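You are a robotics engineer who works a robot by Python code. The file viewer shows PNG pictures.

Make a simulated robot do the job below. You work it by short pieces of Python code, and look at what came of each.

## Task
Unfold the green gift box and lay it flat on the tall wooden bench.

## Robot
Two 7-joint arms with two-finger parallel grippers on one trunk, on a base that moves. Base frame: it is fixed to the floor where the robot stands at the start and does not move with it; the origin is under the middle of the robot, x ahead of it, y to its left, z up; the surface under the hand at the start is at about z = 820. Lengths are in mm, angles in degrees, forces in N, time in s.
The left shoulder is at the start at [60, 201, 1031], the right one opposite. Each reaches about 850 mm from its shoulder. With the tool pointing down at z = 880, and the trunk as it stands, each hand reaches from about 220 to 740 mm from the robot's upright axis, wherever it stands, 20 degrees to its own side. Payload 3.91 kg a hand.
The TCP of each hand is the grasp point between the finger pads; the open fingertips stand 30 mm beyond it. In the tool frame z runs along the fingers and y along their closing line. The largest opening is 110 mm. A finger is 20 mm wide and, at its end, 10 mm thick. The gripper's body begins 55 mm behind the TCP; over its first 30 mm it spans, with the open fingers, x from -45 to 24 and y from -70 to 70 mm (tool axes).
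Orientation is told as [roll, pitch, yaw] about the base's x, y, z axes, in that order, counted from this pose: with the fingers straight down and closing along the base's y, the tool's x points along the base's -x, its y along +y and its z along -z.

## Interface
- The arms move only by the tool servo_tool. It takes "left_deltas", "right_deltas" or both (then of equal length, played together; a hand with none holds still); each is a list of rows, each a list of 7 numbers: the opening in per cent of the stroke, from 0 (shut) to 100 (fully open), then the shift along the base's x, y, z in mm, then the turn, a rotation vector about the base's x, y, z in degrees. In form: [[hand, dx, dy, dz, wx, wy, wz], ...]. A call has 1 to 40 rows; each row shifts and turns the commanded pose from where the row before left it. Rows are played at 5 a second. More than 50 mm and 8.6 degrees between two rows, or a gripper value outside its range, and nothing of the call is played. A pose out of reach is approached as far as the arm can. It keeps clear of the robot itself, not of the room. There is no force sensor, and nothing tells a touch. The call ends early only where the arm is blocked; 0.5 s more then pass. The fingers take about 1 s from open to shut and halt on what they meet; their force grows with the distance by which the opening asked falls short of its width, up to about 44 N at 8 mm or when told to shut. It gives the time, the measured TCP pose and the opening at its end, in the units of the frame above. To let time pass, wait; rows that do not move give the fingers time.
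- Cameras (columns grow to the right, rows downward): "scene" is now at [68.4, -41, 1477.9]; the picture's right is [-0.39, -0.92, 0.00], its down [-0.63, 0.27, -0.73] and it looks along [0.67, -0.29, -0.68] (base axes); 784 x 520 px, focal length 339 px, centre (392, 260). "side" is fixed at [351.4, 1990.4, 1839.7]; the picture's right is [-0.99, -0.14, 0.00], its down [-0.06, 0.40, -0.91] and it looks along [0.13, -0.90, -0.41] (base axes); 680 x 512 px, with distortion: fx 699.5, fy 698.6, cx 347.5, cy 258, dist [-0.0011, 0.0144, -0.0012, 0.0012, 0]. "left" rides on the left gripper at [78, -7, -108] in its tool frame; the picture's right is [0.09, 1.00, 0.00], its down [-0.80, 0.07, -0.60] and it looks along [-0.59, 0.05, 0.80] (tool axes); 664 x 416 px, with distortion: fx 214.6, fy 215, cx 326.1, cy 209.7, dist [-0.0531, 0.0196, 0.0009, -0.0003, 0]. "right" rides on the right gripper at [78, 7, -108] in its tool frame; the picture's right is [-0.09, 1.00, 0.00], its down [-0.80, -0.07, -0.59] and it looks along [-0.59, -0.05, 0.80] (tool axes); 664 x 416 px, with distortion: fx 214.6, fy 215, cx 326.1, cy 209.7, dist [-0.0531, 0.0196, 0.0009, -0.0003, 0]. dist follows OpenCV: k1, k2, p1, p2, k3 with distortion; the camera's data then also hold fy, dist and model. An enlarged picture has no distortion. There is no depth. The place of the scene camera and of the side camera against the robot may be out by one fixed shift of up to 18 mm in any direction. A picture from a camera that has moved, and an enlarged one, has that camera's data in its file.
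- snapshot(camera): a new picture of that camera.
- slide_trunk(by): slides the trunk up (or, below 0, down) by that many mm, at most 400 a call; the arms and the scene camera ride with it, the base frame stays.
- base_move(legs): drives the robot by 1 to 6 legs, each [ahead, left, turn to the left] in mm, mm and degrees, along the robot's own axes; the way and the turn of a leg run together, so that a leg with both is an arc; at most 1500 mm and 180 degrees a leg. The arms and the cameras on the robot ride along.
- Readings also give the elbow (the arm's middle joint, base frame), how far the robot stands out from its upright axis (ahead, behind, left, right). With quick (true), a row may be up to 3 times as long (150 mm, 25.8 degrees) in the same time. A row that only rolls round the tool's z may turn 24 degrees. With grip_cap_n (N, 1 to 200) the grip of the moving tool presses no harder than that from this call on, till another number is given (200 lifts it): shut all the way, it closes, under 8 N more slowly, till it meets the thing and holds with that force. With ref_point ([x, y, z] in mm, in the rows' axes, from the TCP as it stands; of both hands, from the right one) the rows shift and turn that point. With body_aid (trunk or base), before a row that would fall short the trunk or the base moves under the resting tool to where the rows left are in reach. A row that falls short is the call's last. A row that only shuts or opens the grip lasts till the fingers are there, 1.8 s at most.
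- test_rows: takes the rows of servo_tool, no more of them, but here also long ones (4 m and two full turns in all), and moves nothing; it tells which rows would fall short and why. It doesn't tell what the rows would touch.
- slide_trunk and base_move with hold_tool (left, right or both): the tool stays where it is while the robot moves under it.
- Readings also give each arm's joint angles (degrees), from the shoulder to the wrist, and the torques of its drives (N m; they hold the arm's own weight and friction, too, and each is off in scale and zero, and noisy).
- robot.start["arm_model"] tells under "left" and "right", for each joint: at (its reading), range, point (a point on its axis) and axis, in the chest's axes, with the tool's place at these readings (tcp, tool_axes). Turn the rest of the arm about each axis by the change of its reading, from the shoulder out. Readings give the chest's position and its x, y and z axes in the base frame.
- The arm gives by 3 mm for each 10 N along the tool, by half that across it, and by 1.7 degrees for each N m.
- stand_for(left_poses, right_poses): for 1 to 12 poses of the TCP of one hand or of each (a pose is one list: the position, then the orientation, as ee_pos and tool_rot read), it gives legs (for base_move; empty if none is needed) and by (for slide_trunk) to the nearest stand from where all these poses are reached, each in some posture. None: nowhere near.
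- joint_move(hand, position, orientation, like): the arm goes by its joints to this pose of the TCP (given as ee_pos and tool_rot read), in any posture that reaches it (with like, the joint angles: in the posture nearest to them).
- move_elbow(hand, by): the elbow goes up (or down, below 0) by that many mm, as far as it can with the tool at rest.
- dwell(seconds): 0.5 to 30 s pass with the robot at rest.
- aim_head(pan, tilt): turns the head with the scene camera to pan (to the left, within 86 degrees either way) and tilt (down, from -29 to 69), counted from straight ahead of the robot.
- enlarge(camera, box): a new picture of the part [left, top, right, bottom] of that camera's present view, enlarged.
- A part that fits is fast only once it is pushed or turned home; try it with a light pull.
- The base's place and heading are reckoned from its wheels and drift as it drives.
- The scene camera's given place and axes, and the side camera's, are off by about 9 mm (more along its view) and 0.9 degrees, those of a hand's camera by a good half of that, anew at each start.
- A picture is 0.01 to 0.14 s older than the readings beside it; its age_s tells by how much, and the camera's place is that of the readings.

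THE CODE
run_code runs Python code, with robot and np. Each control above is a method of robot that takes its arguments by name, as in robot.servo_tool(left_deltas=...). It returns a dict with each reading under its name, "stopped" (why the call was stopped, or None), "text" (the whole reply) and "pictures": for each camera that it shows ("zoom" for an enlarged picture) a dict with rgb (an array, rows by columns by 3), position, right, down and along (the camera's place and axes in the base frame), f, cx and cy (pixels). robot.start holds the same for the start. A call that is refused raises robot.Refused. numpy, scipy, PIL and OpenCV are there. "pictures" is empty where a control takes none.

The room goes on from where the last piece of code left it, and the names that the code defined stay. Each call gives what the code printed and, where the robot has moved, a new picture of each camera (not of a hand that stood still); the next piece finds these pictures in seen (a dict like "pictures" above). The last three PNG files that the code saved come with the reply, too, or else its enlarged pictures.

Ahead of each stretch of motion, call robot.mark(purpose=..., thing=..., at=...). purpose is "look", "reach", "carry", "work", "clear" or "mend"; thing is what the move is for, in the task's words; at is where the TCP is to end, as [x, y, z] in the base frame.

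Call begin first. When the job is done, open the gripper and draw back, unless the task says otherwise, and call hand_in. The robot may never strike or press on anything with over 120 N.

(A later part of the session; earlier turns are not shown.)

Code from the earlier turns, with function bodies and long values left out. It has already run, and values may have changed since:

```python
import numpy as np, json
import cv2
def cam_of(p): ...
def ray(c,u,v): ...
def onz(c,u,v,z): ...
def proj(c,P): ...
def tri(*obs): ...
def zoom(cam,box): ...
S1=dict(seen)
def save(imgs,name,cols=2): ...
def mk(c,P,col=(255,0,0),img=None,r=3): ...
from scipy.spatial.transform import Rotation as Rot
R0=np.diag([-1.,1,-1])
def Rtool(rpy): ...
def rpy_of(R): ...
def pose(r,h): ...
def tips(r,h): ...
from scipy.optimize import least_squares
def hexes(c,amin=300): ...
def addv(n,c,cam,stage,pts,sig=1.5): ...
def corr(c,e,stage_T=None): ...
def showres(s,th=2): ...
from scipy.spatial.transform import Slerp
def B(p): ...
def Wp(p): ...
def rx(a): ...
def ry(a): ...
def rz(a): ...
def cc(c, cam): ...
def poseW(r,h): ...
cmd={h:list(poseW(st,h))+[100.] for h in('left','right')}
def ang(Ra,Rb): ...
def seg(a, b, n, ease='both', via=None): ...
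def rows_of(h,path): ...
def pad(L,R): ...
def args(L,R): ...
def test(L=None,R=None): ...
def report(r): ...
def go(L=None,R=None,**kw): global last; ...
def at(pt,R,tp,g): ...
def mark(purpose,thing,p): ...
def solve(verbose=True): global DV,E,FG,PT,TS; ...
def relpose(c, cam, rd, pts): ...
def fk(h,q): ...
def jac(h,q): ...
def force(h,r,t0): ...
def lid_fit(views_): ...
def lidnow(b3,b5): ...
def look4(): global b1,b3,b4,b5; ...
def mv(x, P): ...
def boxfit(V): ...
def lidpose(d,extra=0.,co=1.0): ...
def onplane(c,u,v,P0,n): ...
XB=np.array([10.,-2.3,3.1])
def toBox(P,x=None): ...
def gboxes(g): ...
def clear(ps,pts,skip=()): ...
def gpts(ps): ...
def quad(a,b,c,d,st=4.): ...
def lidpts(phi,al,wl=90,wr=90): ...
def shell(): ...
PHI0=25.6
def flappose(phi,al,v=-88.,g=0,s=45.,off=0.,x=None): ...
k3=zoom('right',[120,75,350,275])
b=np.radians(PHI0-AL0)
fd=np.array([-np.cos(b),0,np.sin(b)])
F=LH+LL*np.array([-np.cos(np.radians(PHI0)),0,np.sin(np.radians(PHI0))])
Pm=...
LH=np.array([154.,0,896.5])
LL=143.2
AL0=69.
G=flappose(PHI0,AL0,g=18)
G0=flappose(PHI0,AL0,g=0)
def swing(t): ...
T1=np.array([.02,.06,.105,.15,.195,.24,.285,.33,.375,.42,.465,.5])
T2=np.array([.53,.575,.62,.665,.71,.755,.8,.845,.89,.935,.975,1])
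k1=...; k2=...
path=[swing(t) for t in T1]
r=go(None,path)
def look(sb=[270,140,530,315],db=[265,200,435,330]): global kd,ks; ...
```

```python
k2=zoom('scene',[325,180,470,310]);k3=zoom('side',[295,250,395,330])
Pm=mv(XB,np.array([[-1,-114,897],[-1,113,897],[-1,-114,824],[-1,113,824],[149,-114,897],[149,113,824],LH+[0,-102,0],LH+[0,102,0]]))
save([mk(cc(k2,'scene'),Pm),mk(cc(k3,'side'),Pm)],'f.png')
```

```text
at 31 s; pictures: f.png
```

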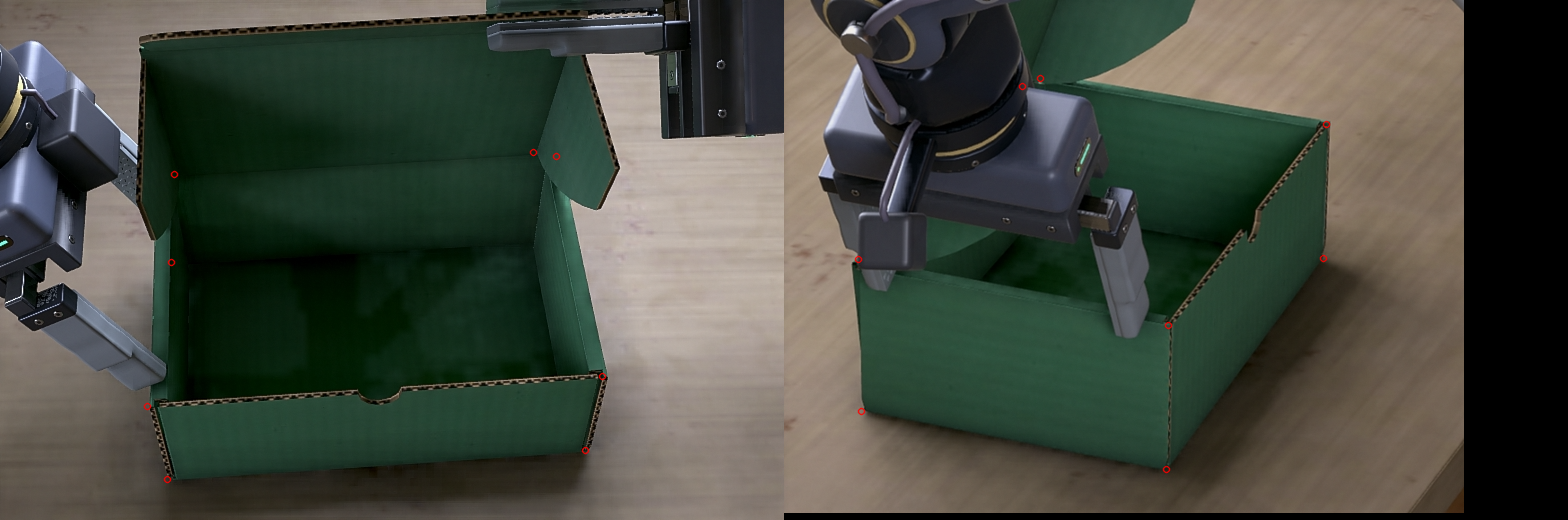

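```python
path=[swing(t) for t in T2]
back=[flappose(116+(99-116)*t,-20+(17)*t) for t in(.15,.38,.61,.84,1)]
opn=flappose(99,-3,g=45)
mark('work','green gift box: lid and tuck flap',opn[0])
r=go(None,path+back+[opn])
look(db=[255,170,435,330])
```

```text
t 35.1 stopped None
left W [ 81.4 120.5 920.9] meas-cmd [ 2.4 -2.   4.5] rot [-0.3 -0.1  0. ] grip 110.2 
   q [10.2, 35.0, 16.0, 97.1, -2.7, 46.9, -82.3] tau [-2.64, -9.93, 0.9, -1.66, -0.7, 0.06, -0.16] elbow [-157.7  327.6 1281.8]
right W [ 202.9  -84.  1080.8] meas-cmd [ 2.6  0.2 -1.2] rot [-0.2  0.   0.1] grip 49.3 
   q [17.7, 58.5, 23.0, 58.9, 58.0, 83.3, 79.8] tau [-6.38, -16.98, 4.08, -4.73, 1.13, 0.5, 0.0] elbow [ -80.3 -345.1 1168.5]
["right joints allow a turn about the tool's z of: [90.0, -300.0]"]
at 35 s; pictures: scene, right, side, f.png
```

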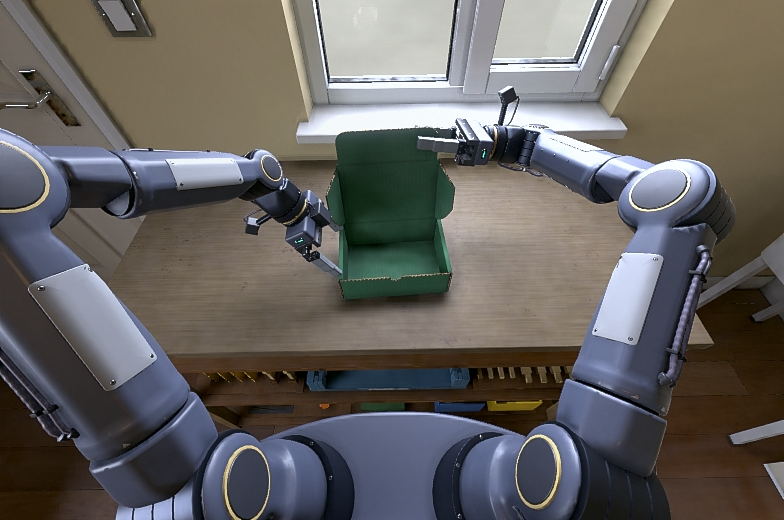

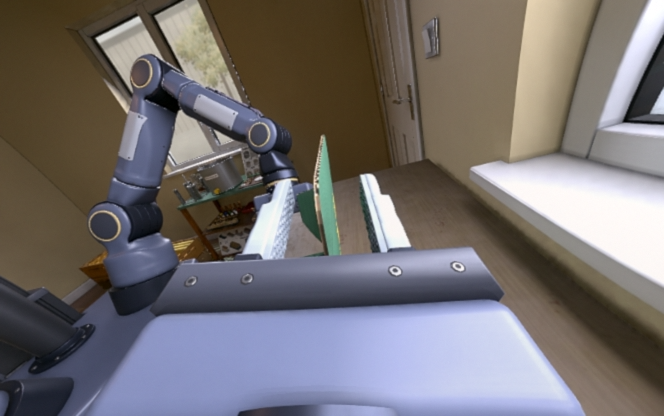

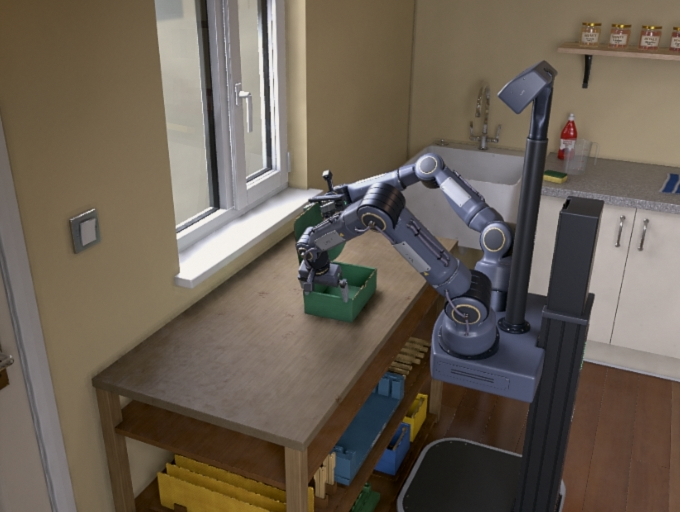

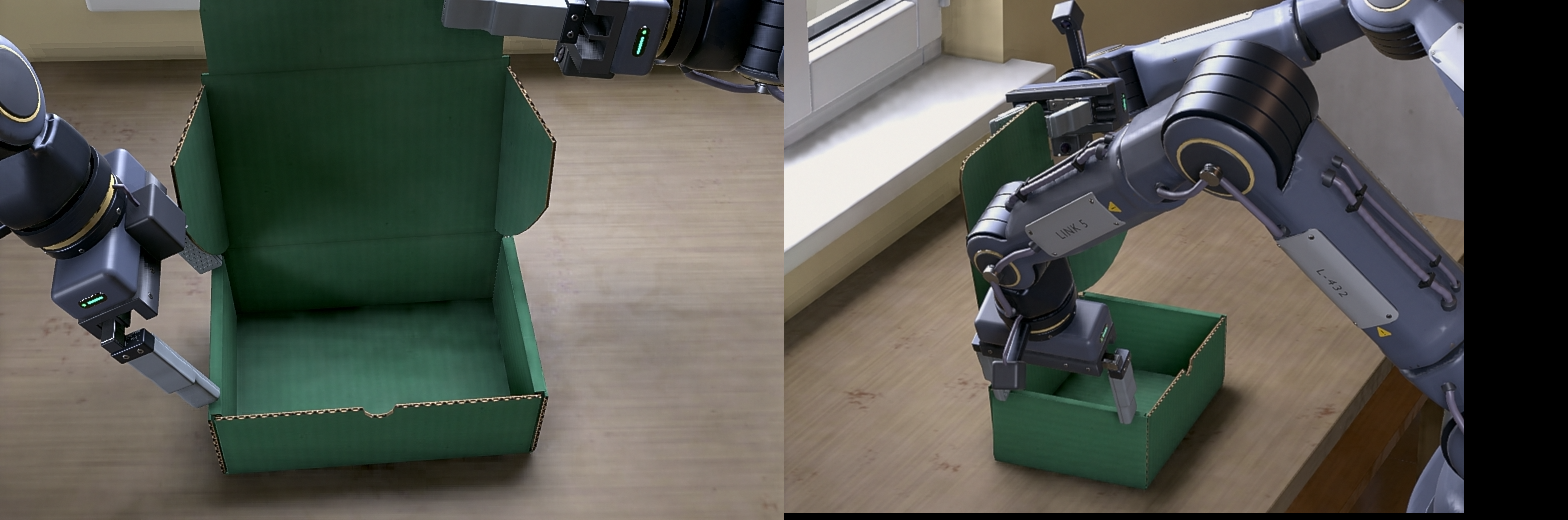

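```python
def bright(c,g=0.6):
    return (255*(np.asarray(c['rgb'])/255.)**g).astype(np.uint8)
k1=zoom('scene',[395,215,475,300]);k2=zoom('scene',[320,215,400,305]);k3=zoom('side',[320,252,385,307]);k4=zoom('scene',[315,115,470,250])
save([bright(k1),bright(k2),bright(k3),bright(k4)],'f.png')
k5=zoom('left',[200,80,450,270]);k6=zoom('right',[260,120,400,260])
save([bright(k5),bright(k6)],'g.png')
```

```text
at 35 s; pictures: f.png, g.png
```

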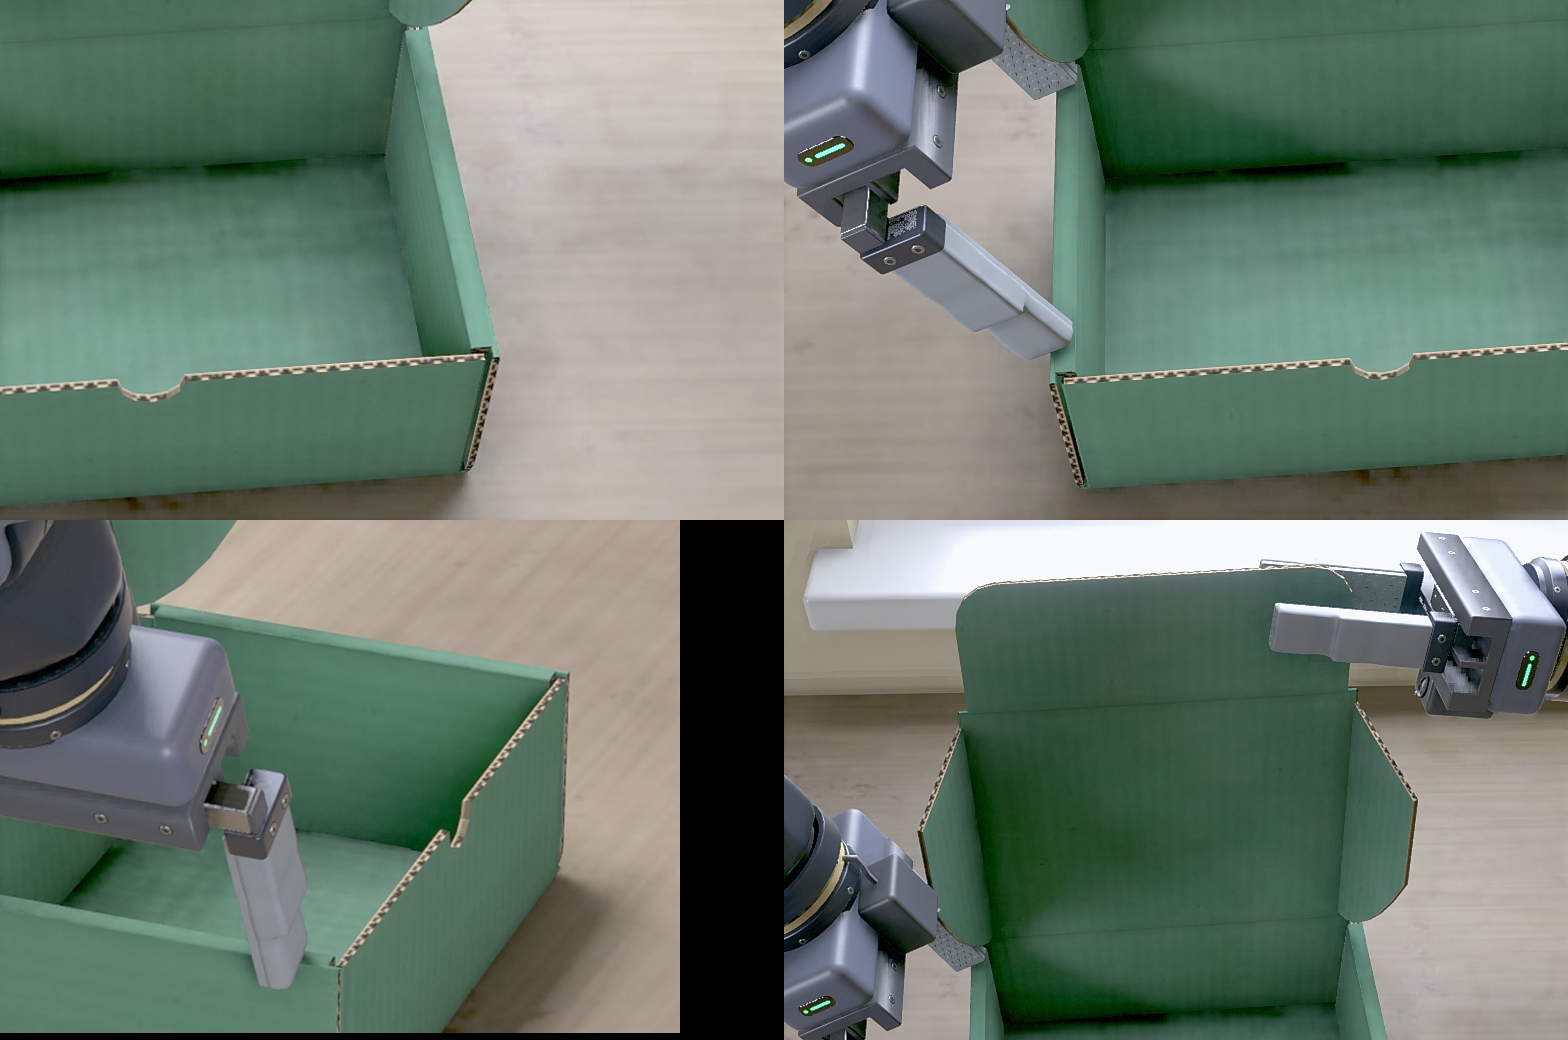

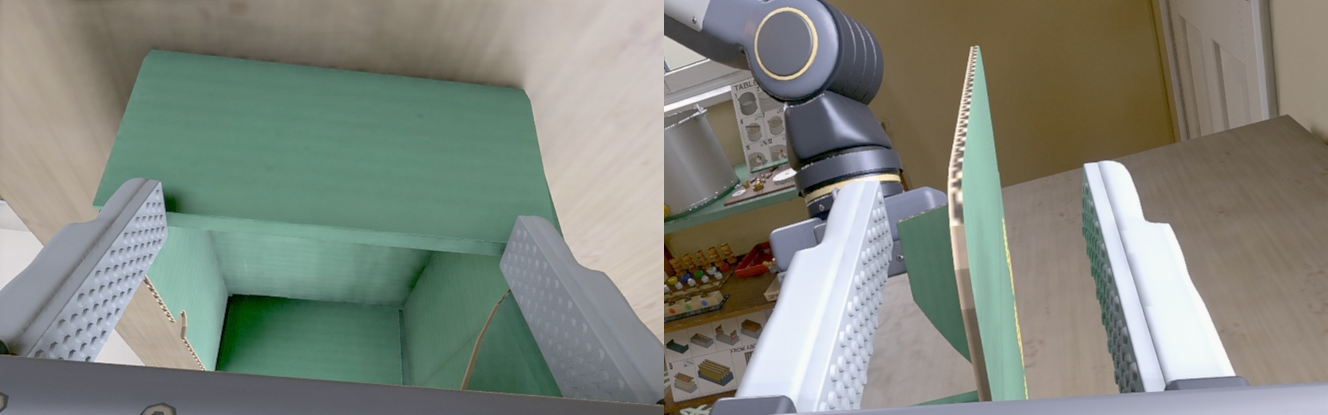

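```python
D=dict(a=73.2,b=112.7,Hf=71.,Hb=71.5,Ho=70.5,S=7.7,Hi=69.,LL=143.2,Tk=68.,lw=101.,Wg=64.,fw=109.,El=66.,z0=825.)
def panels(D=D):
    a,b,Hf,Hb,Ho,S,Hi,LL,Tk,lw,Wg,fw,El=[D[k] for k in 'a b Hf Hb Ho S Hi LL Tk lw Wg fw El'.split()]
    xb=a+Hb;xl=xb+LL
    P={'base':(None,None,None,[(-a,-b),(a,-b),(a,b),(-a,b)]),
     'front':('base',(-a,0),(-1,0),[(-a,-fw),(-a,fw),(-a-Hf,fw),(-a-Hf,-fw)]),
     'back':('base',(a,0),(1,0),[(a,-fw),(a,fw),(xb,fw),(xb,-fw)]),
     'lid':('back',(xb,0),(1,0),[(xb,-lw),(xb,lw),(xl,lw),(xl,-lw)]),
     'tuck':('lid',(xl,0),(1,0),[(xl,-97),(xl,97),(xl+Tk-20,97),(xl+Tk-6,91),(xl+Tk,77),(xl+Tk,-77),(xl+Tk-6,-91),(xl+Tk-20,-97)])}
    for n,s in(('L',1),('R',-1)):
        P['wing'+n]=('lid',(0,s*lw),(0,s),[(xb+5,s*lw),(xl-5,s*lw),(xl-25,s*(lw+Wg)),(xb+48,s*(lw+Wg)),(xb+22,s*(lw+Wg*.6))])
        P['out'+n]=('base',(0,s*b),(0,s),[(-a-1.5,s*b),(a+1.5,s*b),(a+1.5,s*(b+Ho)),(-a-1.5,s*(b+Ho))])
        P['strip'+n]=('out'+n,(0,s*(b+Ho)),(0,s),[(-a+3,s*(b+Ho)),(a-3,s*(b+Ho)),(a-3,s*(b+Ho+S)),(-a+3,s*(b+Ho+S))])
        P['in'+n]=('strip'+n,(0,s*(b+Ho+S)),(0,s),[(-a+3,s*(b+Ho+S)),(a-3,s*(b+Ho+S)),(a-3,s*(b+Ho+S+Hi)),(-a+3,s*(b+Ho+S+Hi))])
        P['fear'+n]=('front',(0,s*fw),(0,s),[(-a-3,s*fw),(-a-Hf+2,s*fw),(-a-Hf+8,s*(fw+El)),(-a-6,s*(fw+El))])
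        P['bear'+n]=('back',(0,s*fw),(0,s),[(a+3,s*fw),(xb-2,s*fw),(xb-8,s*(fw+El)),(a+6,s*(fw+El))])
    return P
PN=panels()
def TF(St,name):
    par,p,d,_=PN[name]
    if par is None: return rz(St['yaw'])@ry(St.get('pitch',0))@rx(St.get('roll',0)),np.array([St['u'],St['v'],D['z0']+St.get('dz',0)])
    R,t=TF(St,par);p=np.array([*p,0.]);ax=np.cross([*d,0.],[0,0,1.])
    Q=Rot.from_rotvec(ax*np.radians(St[name])).as_matrix()
    return R@Q,R@(p-Q@p)+t
def PP(St,name,xy):
    R,t=TF(St,name);xy=np.array(xy,float)
    if xy.shape[-1]==2: xy=np.concatenate([xy,np.zeros(xy.shape[:-1]+(1,))],-1)
    return xy@R.T+t
def wire(c,cam,St,g=0.7,names=None):
    d=cc(c,cam);im=np.ascontiguousarray(bright(c,g))
    for n in (names or PN):
        V=PP(St,n,PN[n][3])
        for i in range(len(V)):
            L=np.linspace(V[i],V[(i+1)%len(V)],2)
            if np.any((L-d['position'])@d['along']<20): continue
            q=np.round(proj(d,L)*8).astype(int)
            cv2.line(im,tuple(int(x) for x in q[0]),tuple(int(x) for x in q[1]),(255,40,40),1,cv2.LINE_AA,3)
    return im
def cloud(St,names=None,st=5.):
    out=[]
    for n in (names or PN):
        poly=np.array(PN[n][3],np.float32);lo=poly.min(0);hi=poly.max(0)
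        g=np.stack(np.meshgrid(np.arange(lo[0],hi[0],st),np.arange(lo[1],hi[1],st)),-1).reshape(-1,2)
        g=[p for p in g if cv2.pointPolygonTest(poly,(float(p[0]),float(p[1])),False)>=0]
        e=[np.linspace(poly[i],poly[(i+1)%len(poly)],int(np.linalg.norm(poly[i]-poly[(i+1)%len(poly)])/st)+2) for i in range(len(poly))]
        out.append(PP(St,n,np.vstack([np.array(g).reshape(-1,2)]+e)))
    return np.vstack(out)
def fit(St,free,V,prior=None,verbose=True):
    def f(x):
        s=dict(St,**dict(zip(free,x)));o=[]
        for c,pts in V:
            for n,xy,uv in pts: o+=list(proj(c,PP(s,n,xy))[0]-uv)
        return np.r_[o,[(x[i]-St[k])*(prior or {}).get(k,0.02) for i,k in enumerate(free)]]
    s=least_squares(f,[St[k] for k in free],loss='soft_l1',f_scale=3)
    sd=np.sqrt(np.diag(np.linalg.inv(s.jac.T@s.jac)))*2
    if verbose: print({k:(round(float(v),1),round(float(e),1)) for k,v,e in zip(free,s.x,sd)},'rms',round(float(np.sqrt(np.mean(s.fun**2))),1))
    return dict(St,**dict(zip(free,s.x)))
St=dict(u=85.5,v=-4,yaw=3.1,front=90,back=84,lid=-3,tuck=5,wingL=68,wingR=68,outL=90,outR=90,stripL=90,stripR=90,inL=90,inR=90,fearL=90,fearR=90,bearL=90,bearR=90)
k1=zoom('scene',[315,115,470,310]);k2=zoom('side',[280,190,400,330])
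save([wire(k1,'scene',St),wire(k2,'side',St),wire(k6,'right',St,names=['tuck','lid','wingL']),wire(k4,'scene',St)],'f.png')
```

```text
at 35 s; pictures: f.png
```

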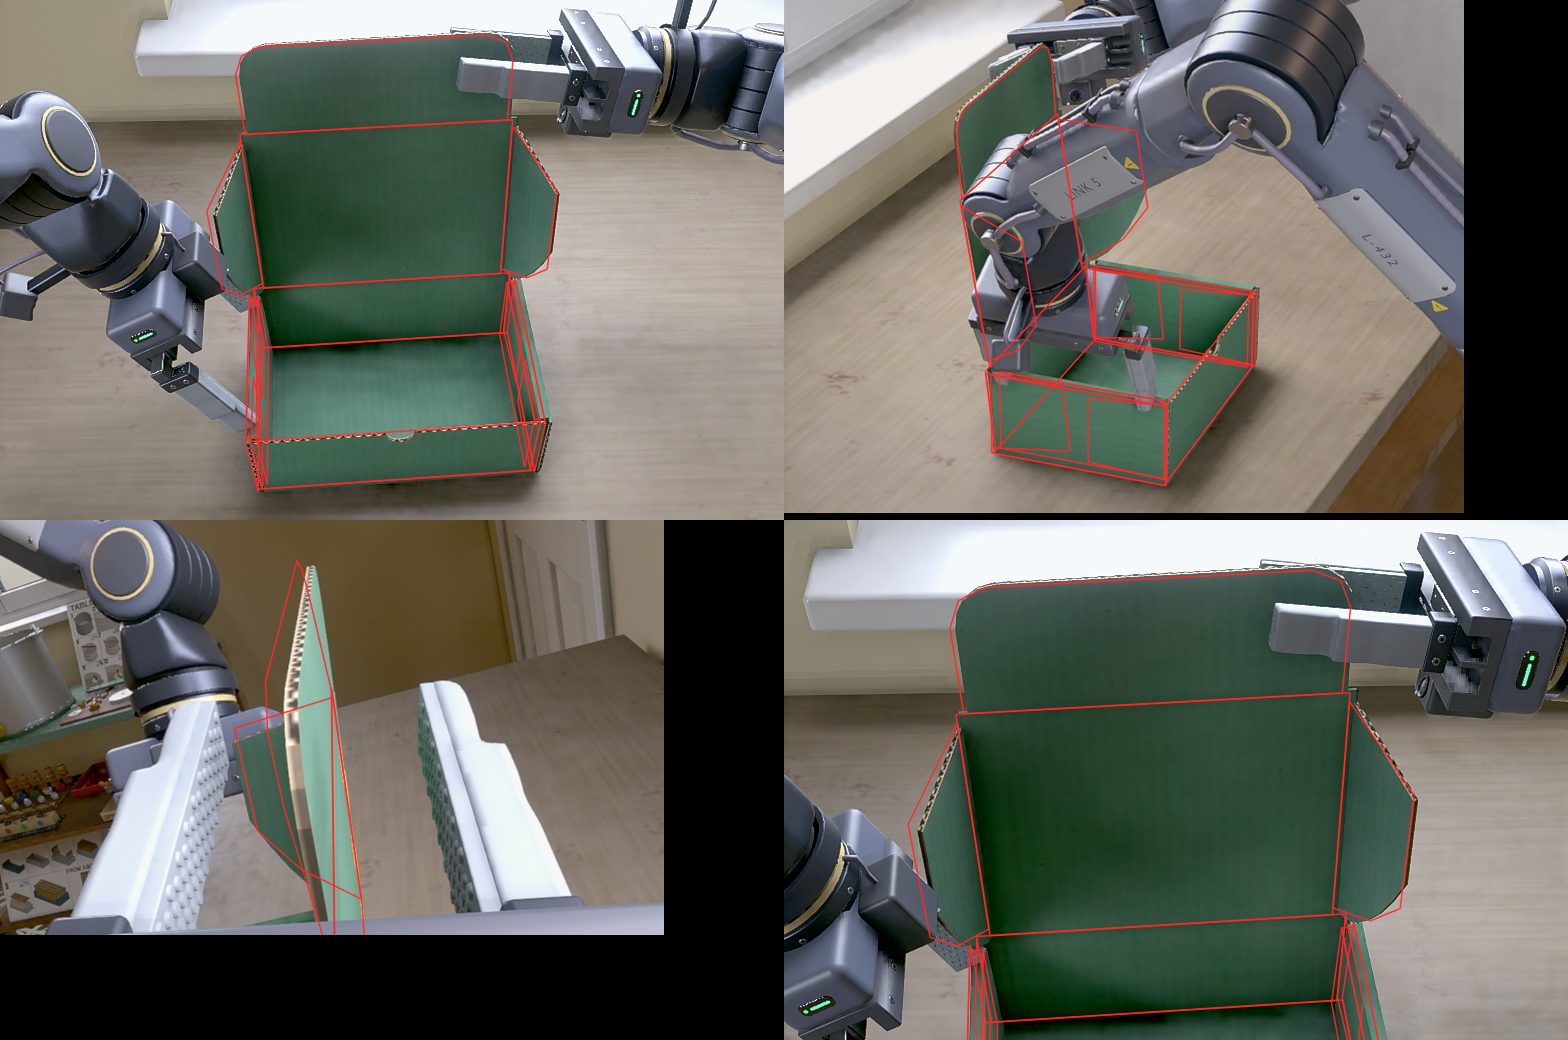

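```python
St.update(v=-5.2,tuck=1,lid=-3.5,wingL=71.5,wingR=69)
ZB=823.3
sc=cc(seen['scene'],'scene');s1=cc(S1['scene'],'scene')
for uv in [(68,354),(711,342),(390,350),(600,156),(390,158)]: print(uv,onz(s1,*uv,ZB))
sd_=cc(S1['side'],'side')
print('sill',tri((s1,297,137),(sd_,193,281)),onz(sd_,324,191,960),onz(sd_,316,217,ZB),onz(sd_,93,380,ZB))
def grip_on(St,name,xy,zdir,xhint,g,off=0.):
    # TCP on the panel at blank point xy, fingers along zdir (blank axes), closing across the panel
    R,t=TF(St,name);z=R@np.array([*zdir,0.]);z/=np.linalg.norm(z);n=R[:,2]
    x=np.cross(n,z);xh=R@np.array([*xhint,0.])
    if x@xh<0:x=-x
    return [PP(St,name,xy)+off*n,np.stack([x,np.cross(z,x),z],1),g]
def back_off(p,d): return [p[0]-d*p[1][:,2],p[1],p[2]]
xb=D['a']+D['Hb'];xl=xb+D['LL']
BETA=40
def wingpose(St,n,g):
    s=1 if n=='L' else -1;b=np.radians(BETA)
    return grip_on(St,'wing'+n,(xb+100,s*(101+46)),(-np.cos(b),-s*np.sin(b)),(0,s),g)
GL,GR=wingpose(St,'L',27),wingpose(St,'R',27)
ob=cloud(St)
print(GL[0],GR[0],clear(GL,ob),clear(GR,ob),ang(cmd['right'][1],GR[1]),ang(cmd['left'][1],GL[1]))
def chain(a,keys):
    # smooth path through key poses: keys=[(pose,rows),...]
    from scipy.interpolate import CubicSpline,PchipInterpolator
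    P=[a]+[k[0] for k in keys];T=np.r_[0,np.cumsum([k[1] for k in keys])]
    cs=PchipInterpolator(T,np.array([p[0] for p in P]));sl=Slerp(T,Rot.from_matrix([p[1] for p in P]))
    return [[cs(t),sl(t).as_matrix(),float(np.interp(t,T,[p[2] for p in P]))] for t in range(1,T[-1]+1)]
def mix(Ra,Rb,t): return Slerp([0,1],Rot.from_matrix([Ra,Rb]))(t).as_matrix()
def check(path,ob,skip=()):
    print([clear(p,ob,skip) for p in path],'zmin',round(min(gpts(p)[:,2].min() for p in path)))
c=cmd['right']
# unwind the same way as the hand was wound
Rm=c[1]@rz(-75);Rm=rx(-28)@Rm
pR=chain(c,[([c[0]+[0,-62,-4],c[1],40],3),([np.array([130,-215,1085.]),Rm,32],10),(back_off(GR,62),11),(GR,4)])
c=cmd['left']
pL=chain(c,[([c[0]+[-4,22,22],c[1],90],4),([np.array([70,170,1020.]),mix(c[1],GL[1],.45),55],9),(back_off(GL,62),11),(GL,4)])
check(pR,ob);check(pL,ob)
def wingstate(t):
    s=dict(St);e=3*t*t-2*t**3
    s.update(wingL=St['wingL']+(-21-St['wingL'])*t,wingR=St['wingR']+(-21-St['wingR'])*t,u=St['u']+(50-St['u'])*e,v=St['v']*(1-e),yaw=St['yaw']*(1-e),dz=min(1.2,6*t))
    return s
TW=[.04,.12,.21,.3,.39,.48,.57,.66,.75,.84,.93,1]
test(pL+[wingpose(wingstate(t),'L',0) for t in TW],pR+[wingpose(wingstate(t),'R',0) for t in TW])
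print([clear(wingpose(wingstate(t),'R',3),cloud(wingstate(t),['lid','tuck','back','outR'])) for t in(0,.5,1)])
```

```text
(68, 354) [-105.4  635.9  823.3]
(711, 342) [-109.8 -629.2  823.3]
(390, 350) [-111.7    3.3  823.3]
(600, 156) [ 475.6 -633.8  823.3]
(390, 158) [486.1  -6.1 823.3]
sill (array([444.2, 241.7, 929.8]), [1.2, 1.2]) [ 408.1 -573.3  960. ] [ 471.9 -632.1  823.3] [480.3 636.  823.3]
[ 133.3  113.2 1001.9] [ 146.6 -119.5 1001.8] (14.9, 'tip-') (14.9, 'mid-') 158.54369248435287 72.09046744173934
[(21.7, 'tip+'), (20.4, 'tip+'), (27.1, 'tip+'), (35.0, 'tip+'), (42.7, 'tip+'), (50.7, 'tip-'), (53.4, 'tip-'), (56.6, 'tip-'), (61.2, 'tip-'), (66.3, 'tip-'), (70.9, 'tip-'), (74.2, 'tip-'), (75.7, 'tip-'), (76.2, 'tip-'), (74.3, 'tip-'), (70.3, 'tip-'), (62.8, 'tip+'), (54.2, 'tip+'), (45.5, 'tip+'), (37.1, 'tip+'), (29.7, 'tip+'), (23.7, 'tip+'), (19.4, 'tip+'), (16.7, 'tip+'), (12.2, 'tip-'), (11.9, 'tip-'), (13.1, 'tip-'), (14.9, 'mid-')] zmin 970
[(3.5, 'tip+'), (10.9, 'tip+'), (15.0, 'tip+'), (16.1, 'tip+'), (20.7, 'tip+'), (25.3, 'tip+'), (30.1, 'tip+'), (34.6, 'tip+'), (38.9, 'tip+'), (43.0, 'tip+'), (46.6, 'tip+'), (49.5, 'tip+'), (51.4, 'tip+'), (52.1, 'tip+'), (51.3, 'tip+'), (46.8, 'tip-'), (41.5, 'tip-'), (35.9, 'tip-'), (30.2, 'tip-'), (25.1, 'tip-'), (21.4, 'tip-'), (19.5, 'tip-'), (18.2, 'tip-'), (16.7, 'tip-'), (13.6, 'tip+'), (13.5, 'tip+'), (14.0, 'tip+'), (14.9, 'tip-')] zmin 891
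left_deltas 40 max step 20.4 8.7
right_deltas 40 max step 24.2 7.9
every row is in reach
[(19.8, 'tip-'), (19.8, 'tip-'), (19.8, 'tip-')]
at 35 s; pictures: scene, side
```

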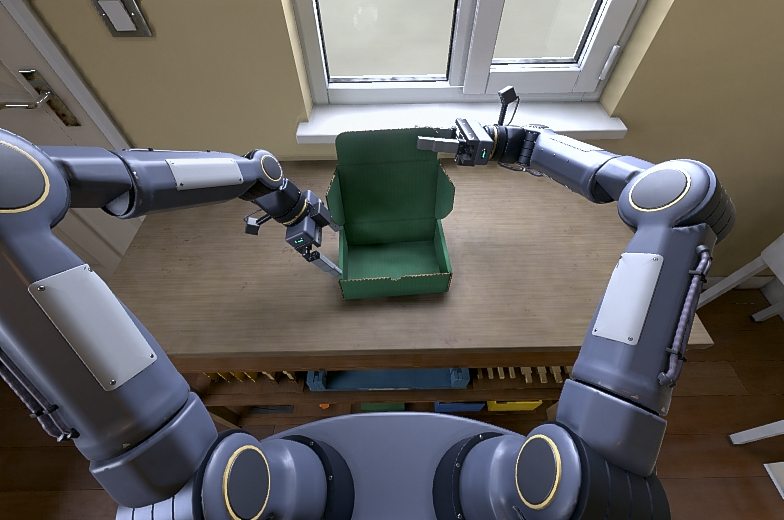

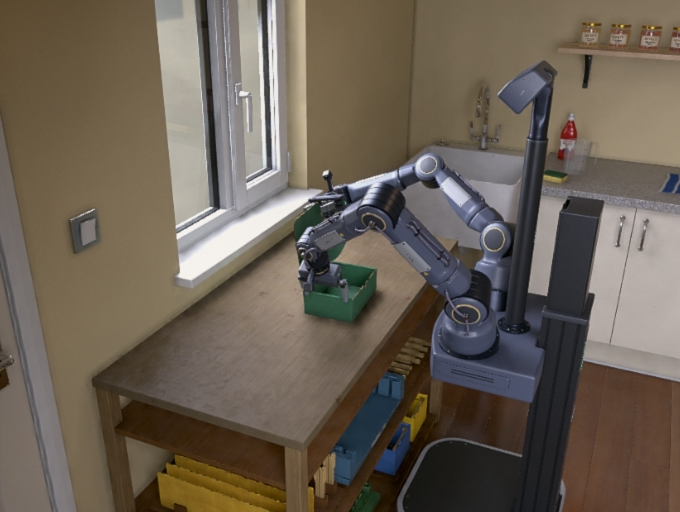

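```python
mark('reach','green gift box: both lid wings',GR[0])
r=go(pL,pR)
k1=zoom('scene',[290,115,500,310]);k2=zoom('side',[280,190,400,330]);k3=zoom('left',[230,100,430,270]);k4=zoom('right',[230,100,430,270])
save([wire(k1,'scene',St),wire(k2,'side',St),wire(k3,'left',St,names=['wingL','lid']),wire(k4,'right',St,names=['wingR','lid'])],'f.png')
```

```text
t 41.2 stopped None
left W [ 131.5  114.2 1002.3] meas-cmd [-1.9  1.1  0.4] rot [ 0.1 -0.1 -0.3] grip 29.9 
   q [-16.6, 24.8, -3.2, 101.4, -26.5, 29.3, 14.9] tau [-4.43, -11.44, 2.07, -5.44, -0.18, -0.73, 0.0] elbow [-217.3  267.  1332.6]
right W [ 147.7 -120.  1001.9] meas-cmd [ 1.1 -0.5  0.1] rot [ 0.2  0.  -0.1] grip 30.3 
   q [-1.1, 27.9, 13.5, 96.4, -26.7, 32.9, 3.1] tau [-4.58, -12.16, 2.57, -5.55, 0.04, -0.72, 0.02] elbow [-195.6 -302.3 1313.4]
["left joints allow a turn about the tool's z of: [210.0, -230.0]", "right joints allow a turn about the tool's z of: [230.0, -200.0]"]
at 41 s; pictures: scene, right, left, side, f.png
```

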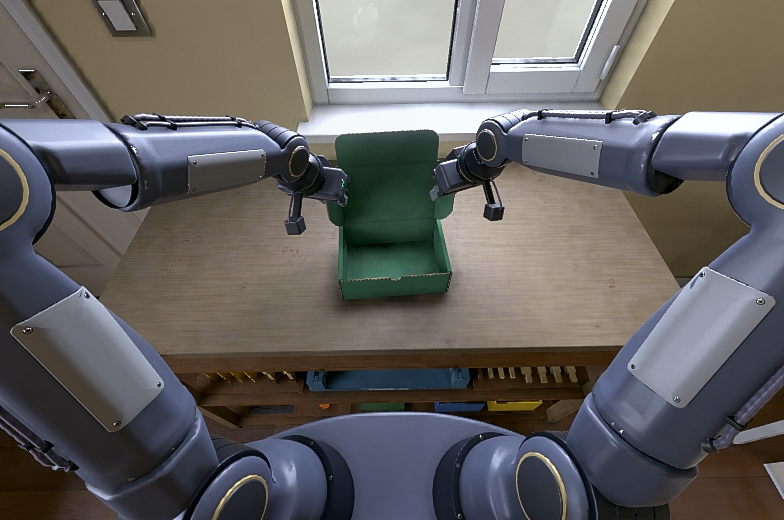

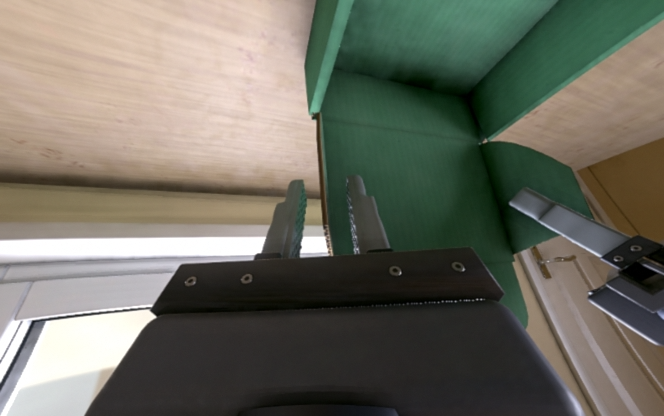

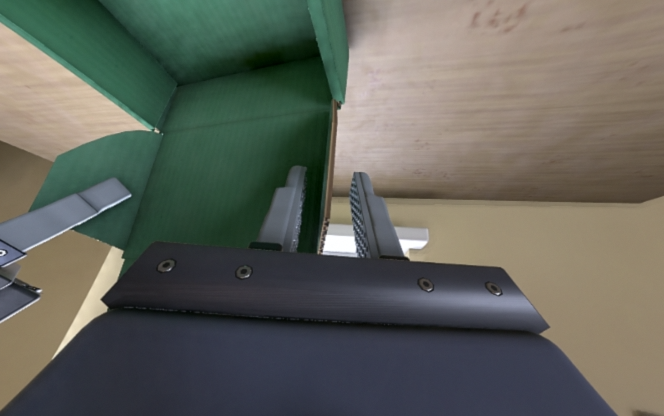

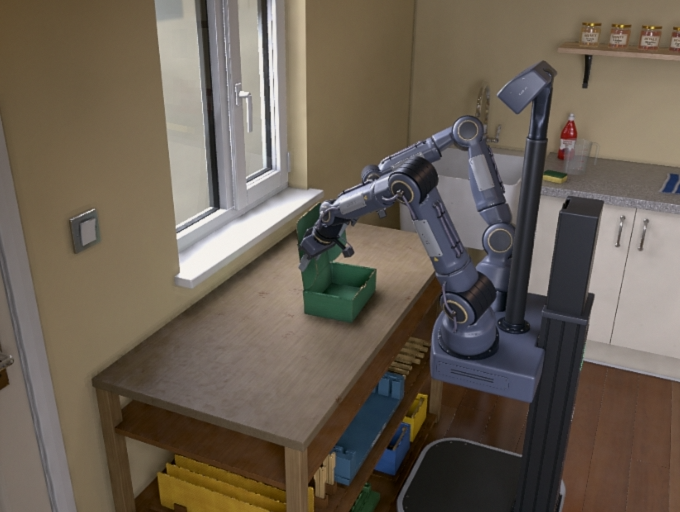

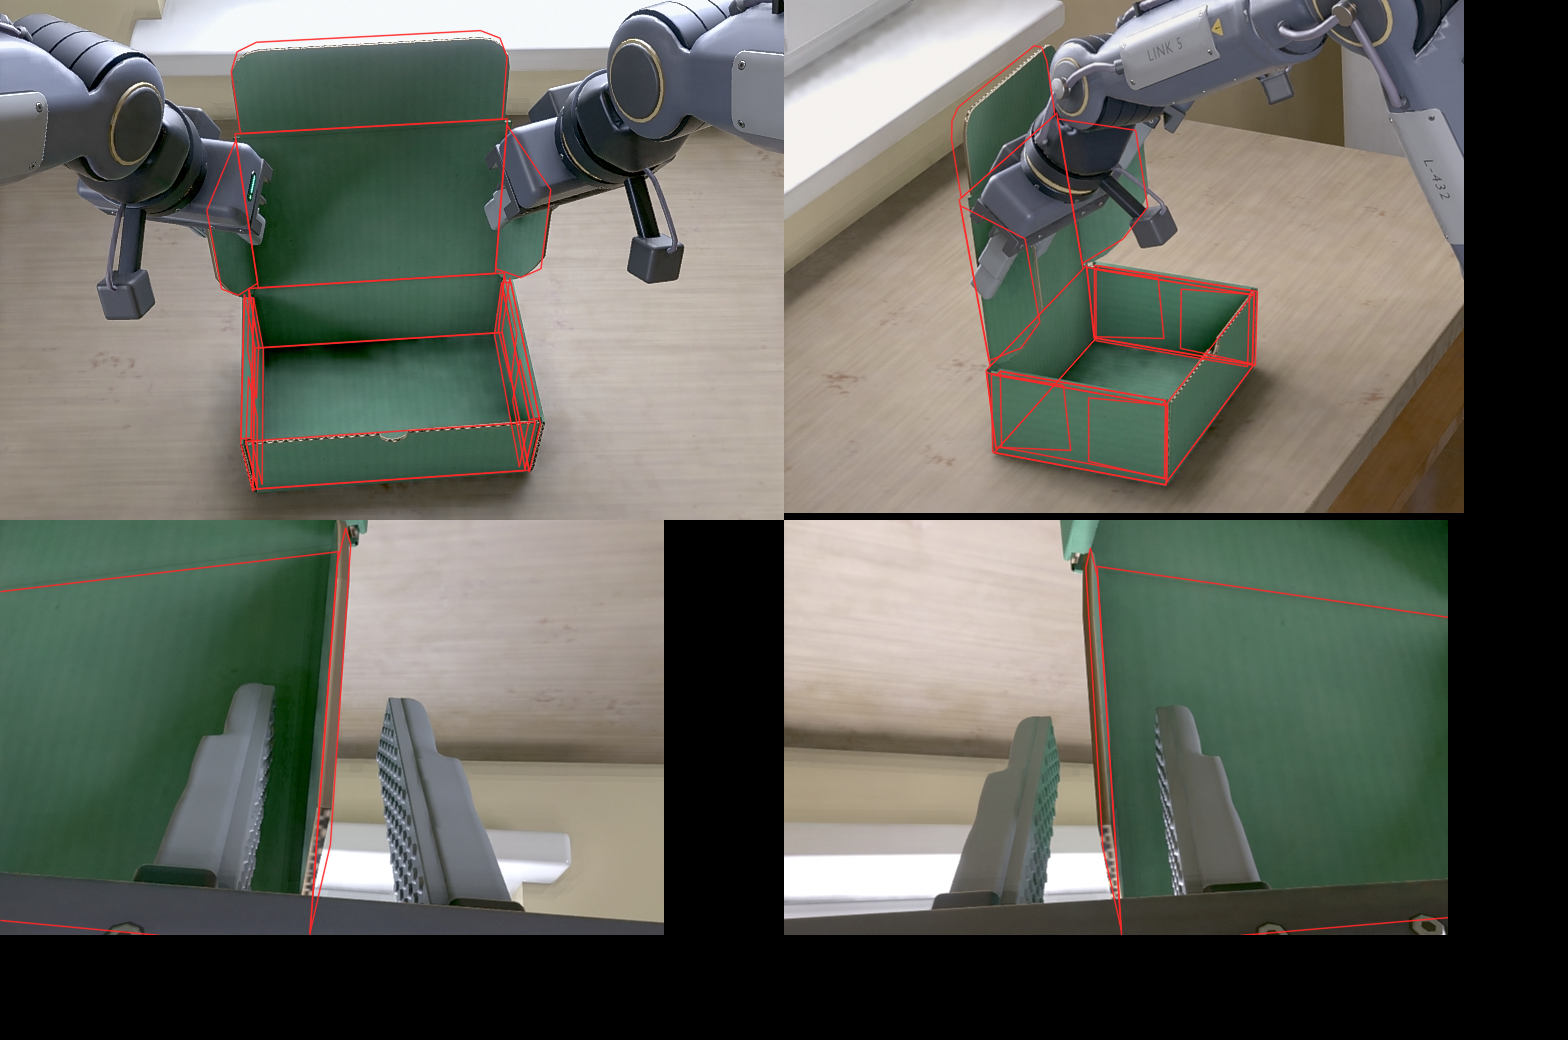

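```python
St.update(lid=-2.5,tuck=5)
def attach(h,name,St0,g=0):
    # returns f(state)-> commanded pose that carries the held panel to that state
    p,R=poseW(last,h);Rp,t=TF(St0,name);loc=Rp.T@(p-t);Rl=Rp.T@cmd[h][1];bias=cmd[h][0]-p
    def f(s,g=g):
        Q,tt=TF(s,name);return [Q@loc+tt+bias,Q@Rl,g]
    return f
fL=attach('left','wingL',St);fR=attach('right','wingR',St)
def lerp(a,b,t): return {k:a.get(k,0)+(b.get(k,0)-a.get(k,0))*t for k in set(a)|set(b)}
Sa=dict(St,wingL=-28,wingR=-28,u=50,v=0,yaw=0,dz=1.0)
Sb=dict(Sa,wingL=-5,wingR=-5,dz=0)
TW=[.03,.1,.18,.26,.34,.42,.5,.58,.66,.74,.82,.9,.96,1,1,1]
SS=[dict(lerp(St,Sa,t),dz=min(1,8*t)) for t in TW]+[lerp(Sa,Sb,t) for t in(.25,.6,.9,1)]
pL=[fL(St)]+[fL(s) for s in SS]+[fL(Sb,30)];pR=[fR(St)]+[fR(s) for s in SS]+[fR(Sb,30)]
test(pL,pR)
```

```text
left_deltas 22 max step 6.5 8.2
right_deltas 22 max step 6.1 8.0
every row is in reach
at 41 s; pictures: scene, side
```

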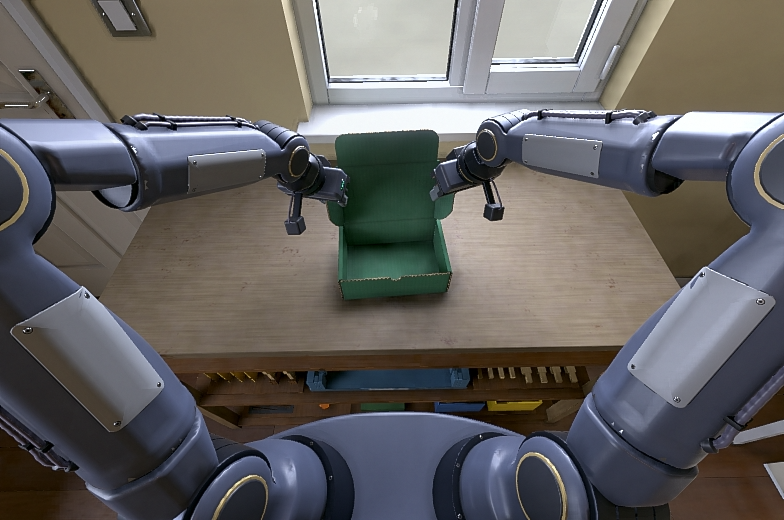

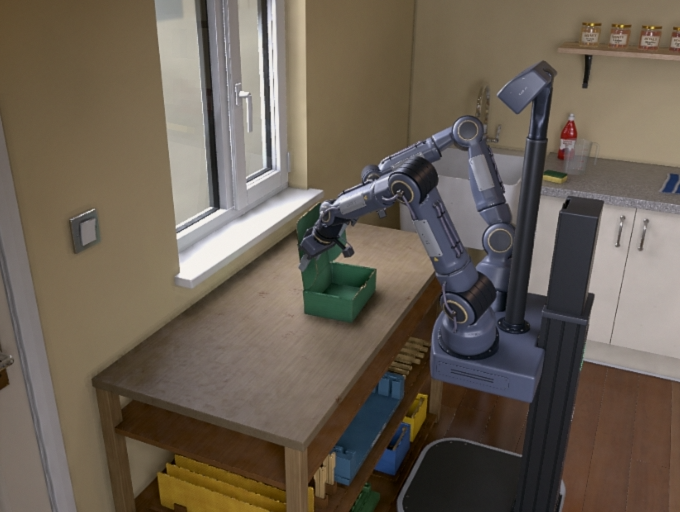

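```python
mark('work','green gift box: both lid wings',pR[-1][0])
r=go(pL,pR,grip_cap_n=18)
St=dict(Sb)
def look(St,sb=[260,115,530,320],db=[275,190,415,335],lb=[170,60,490,270],rb=[170,60,490,270],names=None):
    global k1,k2,k3,k4
    k1=zoom('scene',sb);k2=zoom('side',db);k3=zoom('left',lb);k4=zoom('right',rb)
    save([wire(k1,'scene',St,names=names),wire(k2,'side',St,names=names),wire(k3,'left',St,names=names),wire(k4,'right',St,names=names)],'f.png')
look(St)
```

```text
t 48.7 stopped None
left W [153.7 147.  996.1] meas-cmd [1.2 0.9 1.4] rot [-0.1 -0.2 -0. ] grip 32.5 
   q [20.7, 49.4, 35.7, 62.6, -6.1, 82.1, -82.4] tau [-5.84, -17.72, 4.84, -4.05, 0.71, 0.07, -0.08] elbow [-109.9  360.5 1203.4]
right W [ 149.9 -142.9  995.9] meas-cmd [0.1 0.9 0.8] rot [ 0.3  0.4 -0.2] grip 32.9 
   q [23.7, 52.4, 45.1, 62.7, -13.3, 82.8, -77.4] tau [-5.42, -16.78, 4.71, -3.59, 0.8, -0.07, 0.05] elbow [-108.7 -376.  1185.1]
["left joints allow a turn about the tool's z of: [110.0, -280.0]", "right joints allow a turn about the tool's z of: [280.0, -110.0]"]
at 49 s; pictures: scene, right, left, side, f.png
```

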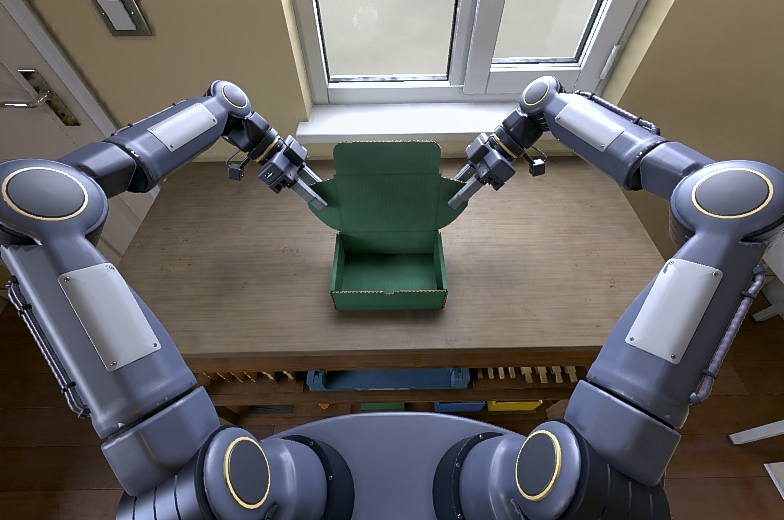

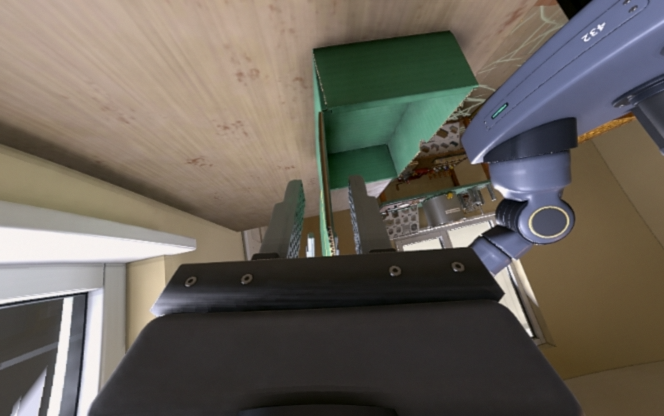

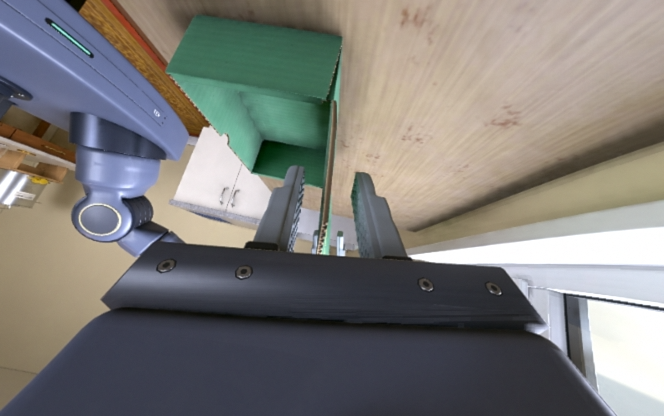

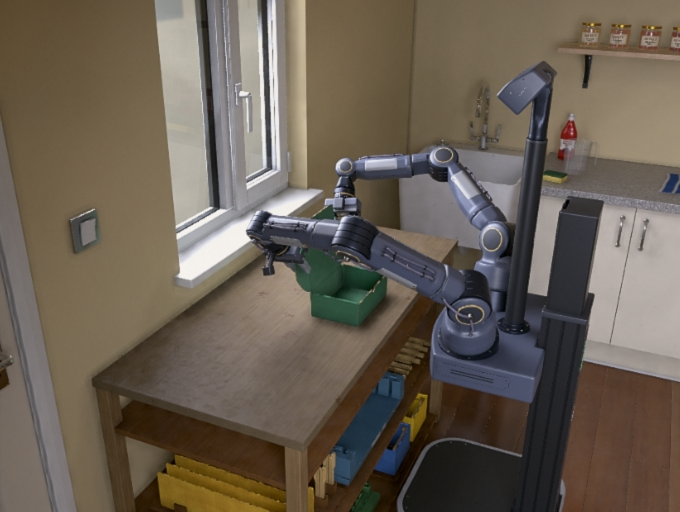

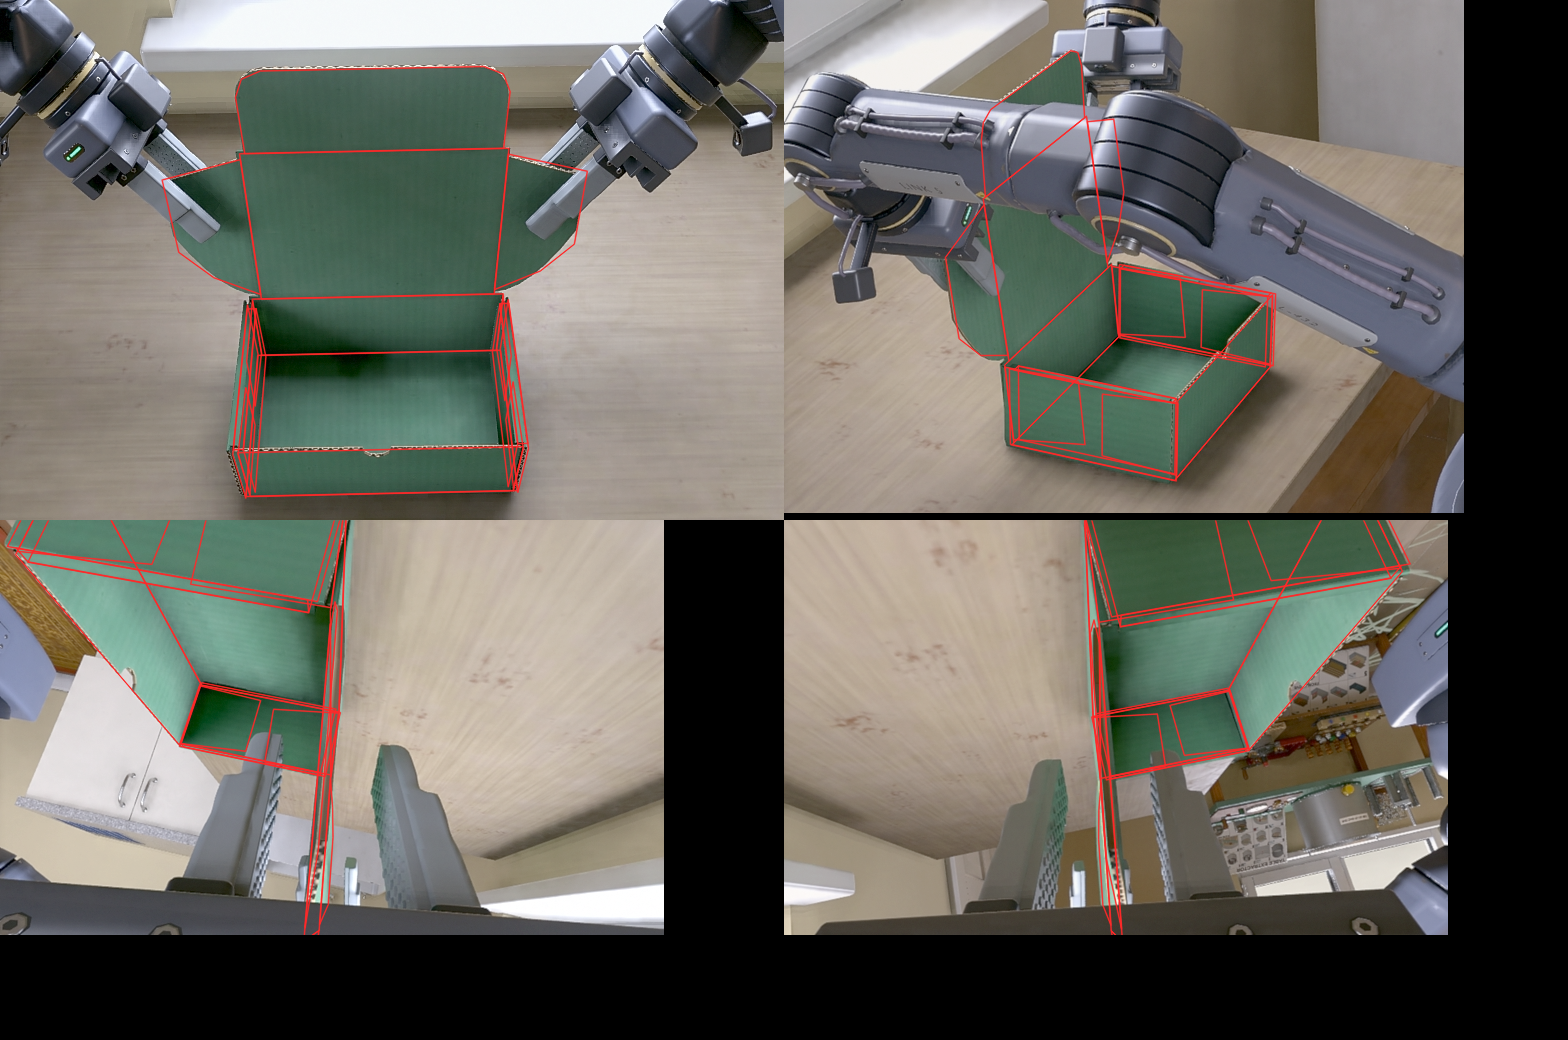

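```python
St.update(v=1.0,u=50.5,wingL=-3,wingR=-3)
ob=cloud(St)
ZT=896.5
def rimpose(s,th,g,depth=9.,dv=0.,dz=0.,u=None,v0=None):
    # s=+1 left, -1 right; th: roll outward; pivot on the wall's middle, half the depth below its top
    R=rx(-s*th)@R0
    return at([St['u'] if u is None else u,(St['v'] if v0 is None else v0)+s*(108.9+dv),ZT-depth/2+dz],R,[0,0,28-depth/2],g)
GL,GR=rimpose(1,-8,28),rimpose(-1,-8,28)
c=cmd['left'];pL=chain(c,[(back_off([c[0],c[1],30],62),3),([np.array([75,160,1020.]),mix(c[1],GL[1],.6),28],8),([GL[0]+[0,-2,32],GL[1],28],6)])
c=cmd['right'];pR=chain(c,[(back_off([c[0],c[1],30],62),3),([np.array([75,-158,1020.]),mix(c[1],GR[1],.6),28],8),([GR[0]+[0,2,32],GR[1],28],6)])
pL+=seg(pL[-1],GL,3,'out');pR+=seg(pR[-1],GR,3,'out')
check(pL,ob);check(pR,ob);print(min(clear(a,gpts(b))[0] for a,b in zip(pL,pR)))
test(pL,pR)
```

```text
[(10.3, 'mid-'), (10.9, 'tip-'), (13.6, 'tip-'), (14.1, 'tip-'), (13.8, 'tip+'), (3.5, 'tip+'), (1.1, 'tip+'), (12.6, 'tip+'), (26.6, 'tip+'), (38.6, 'tip+'), (47.5, 'tip+'), (53.9, 'tip+'), (59.7, 'tip+'), (60.4, 'sidebox'), (52.5, 'tip-'), (37.3, 'tip-'), (24.4, 'tip-'), (13.9, 'tip-'), (11.2, 'tip-'), (10.7, 'tip-')] zmin 883
[(13.1, 'mid+'), (13.7, 'tip+'), (15.8, 'tip+'), (16.4, 'tip+'), (11.6, 'tip-'), (1.6, 'tip-'), (0.3, 'tip-'), (13.5, 'tip-'), (27.0, 'tip-'), (38.8, 'tip-'), (47.6, 'tip-'), (53.8, 'tip-'), (59.6, 'tip-'), (60.3, 'sidebox'), (52.5, 'tip+'), (37.3, 'tip+'), (24.4, 'tip+'), (13.9, 'tip+'), (11.1, 'tip+'), (10.8, 'tip+')] zmin 883
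36.6
left_deltas 20 max step 28.5 7.6
right_deltas 20 max step 28.5 7.6
every row is in reach
at 49 s; pictures: scene, side
```

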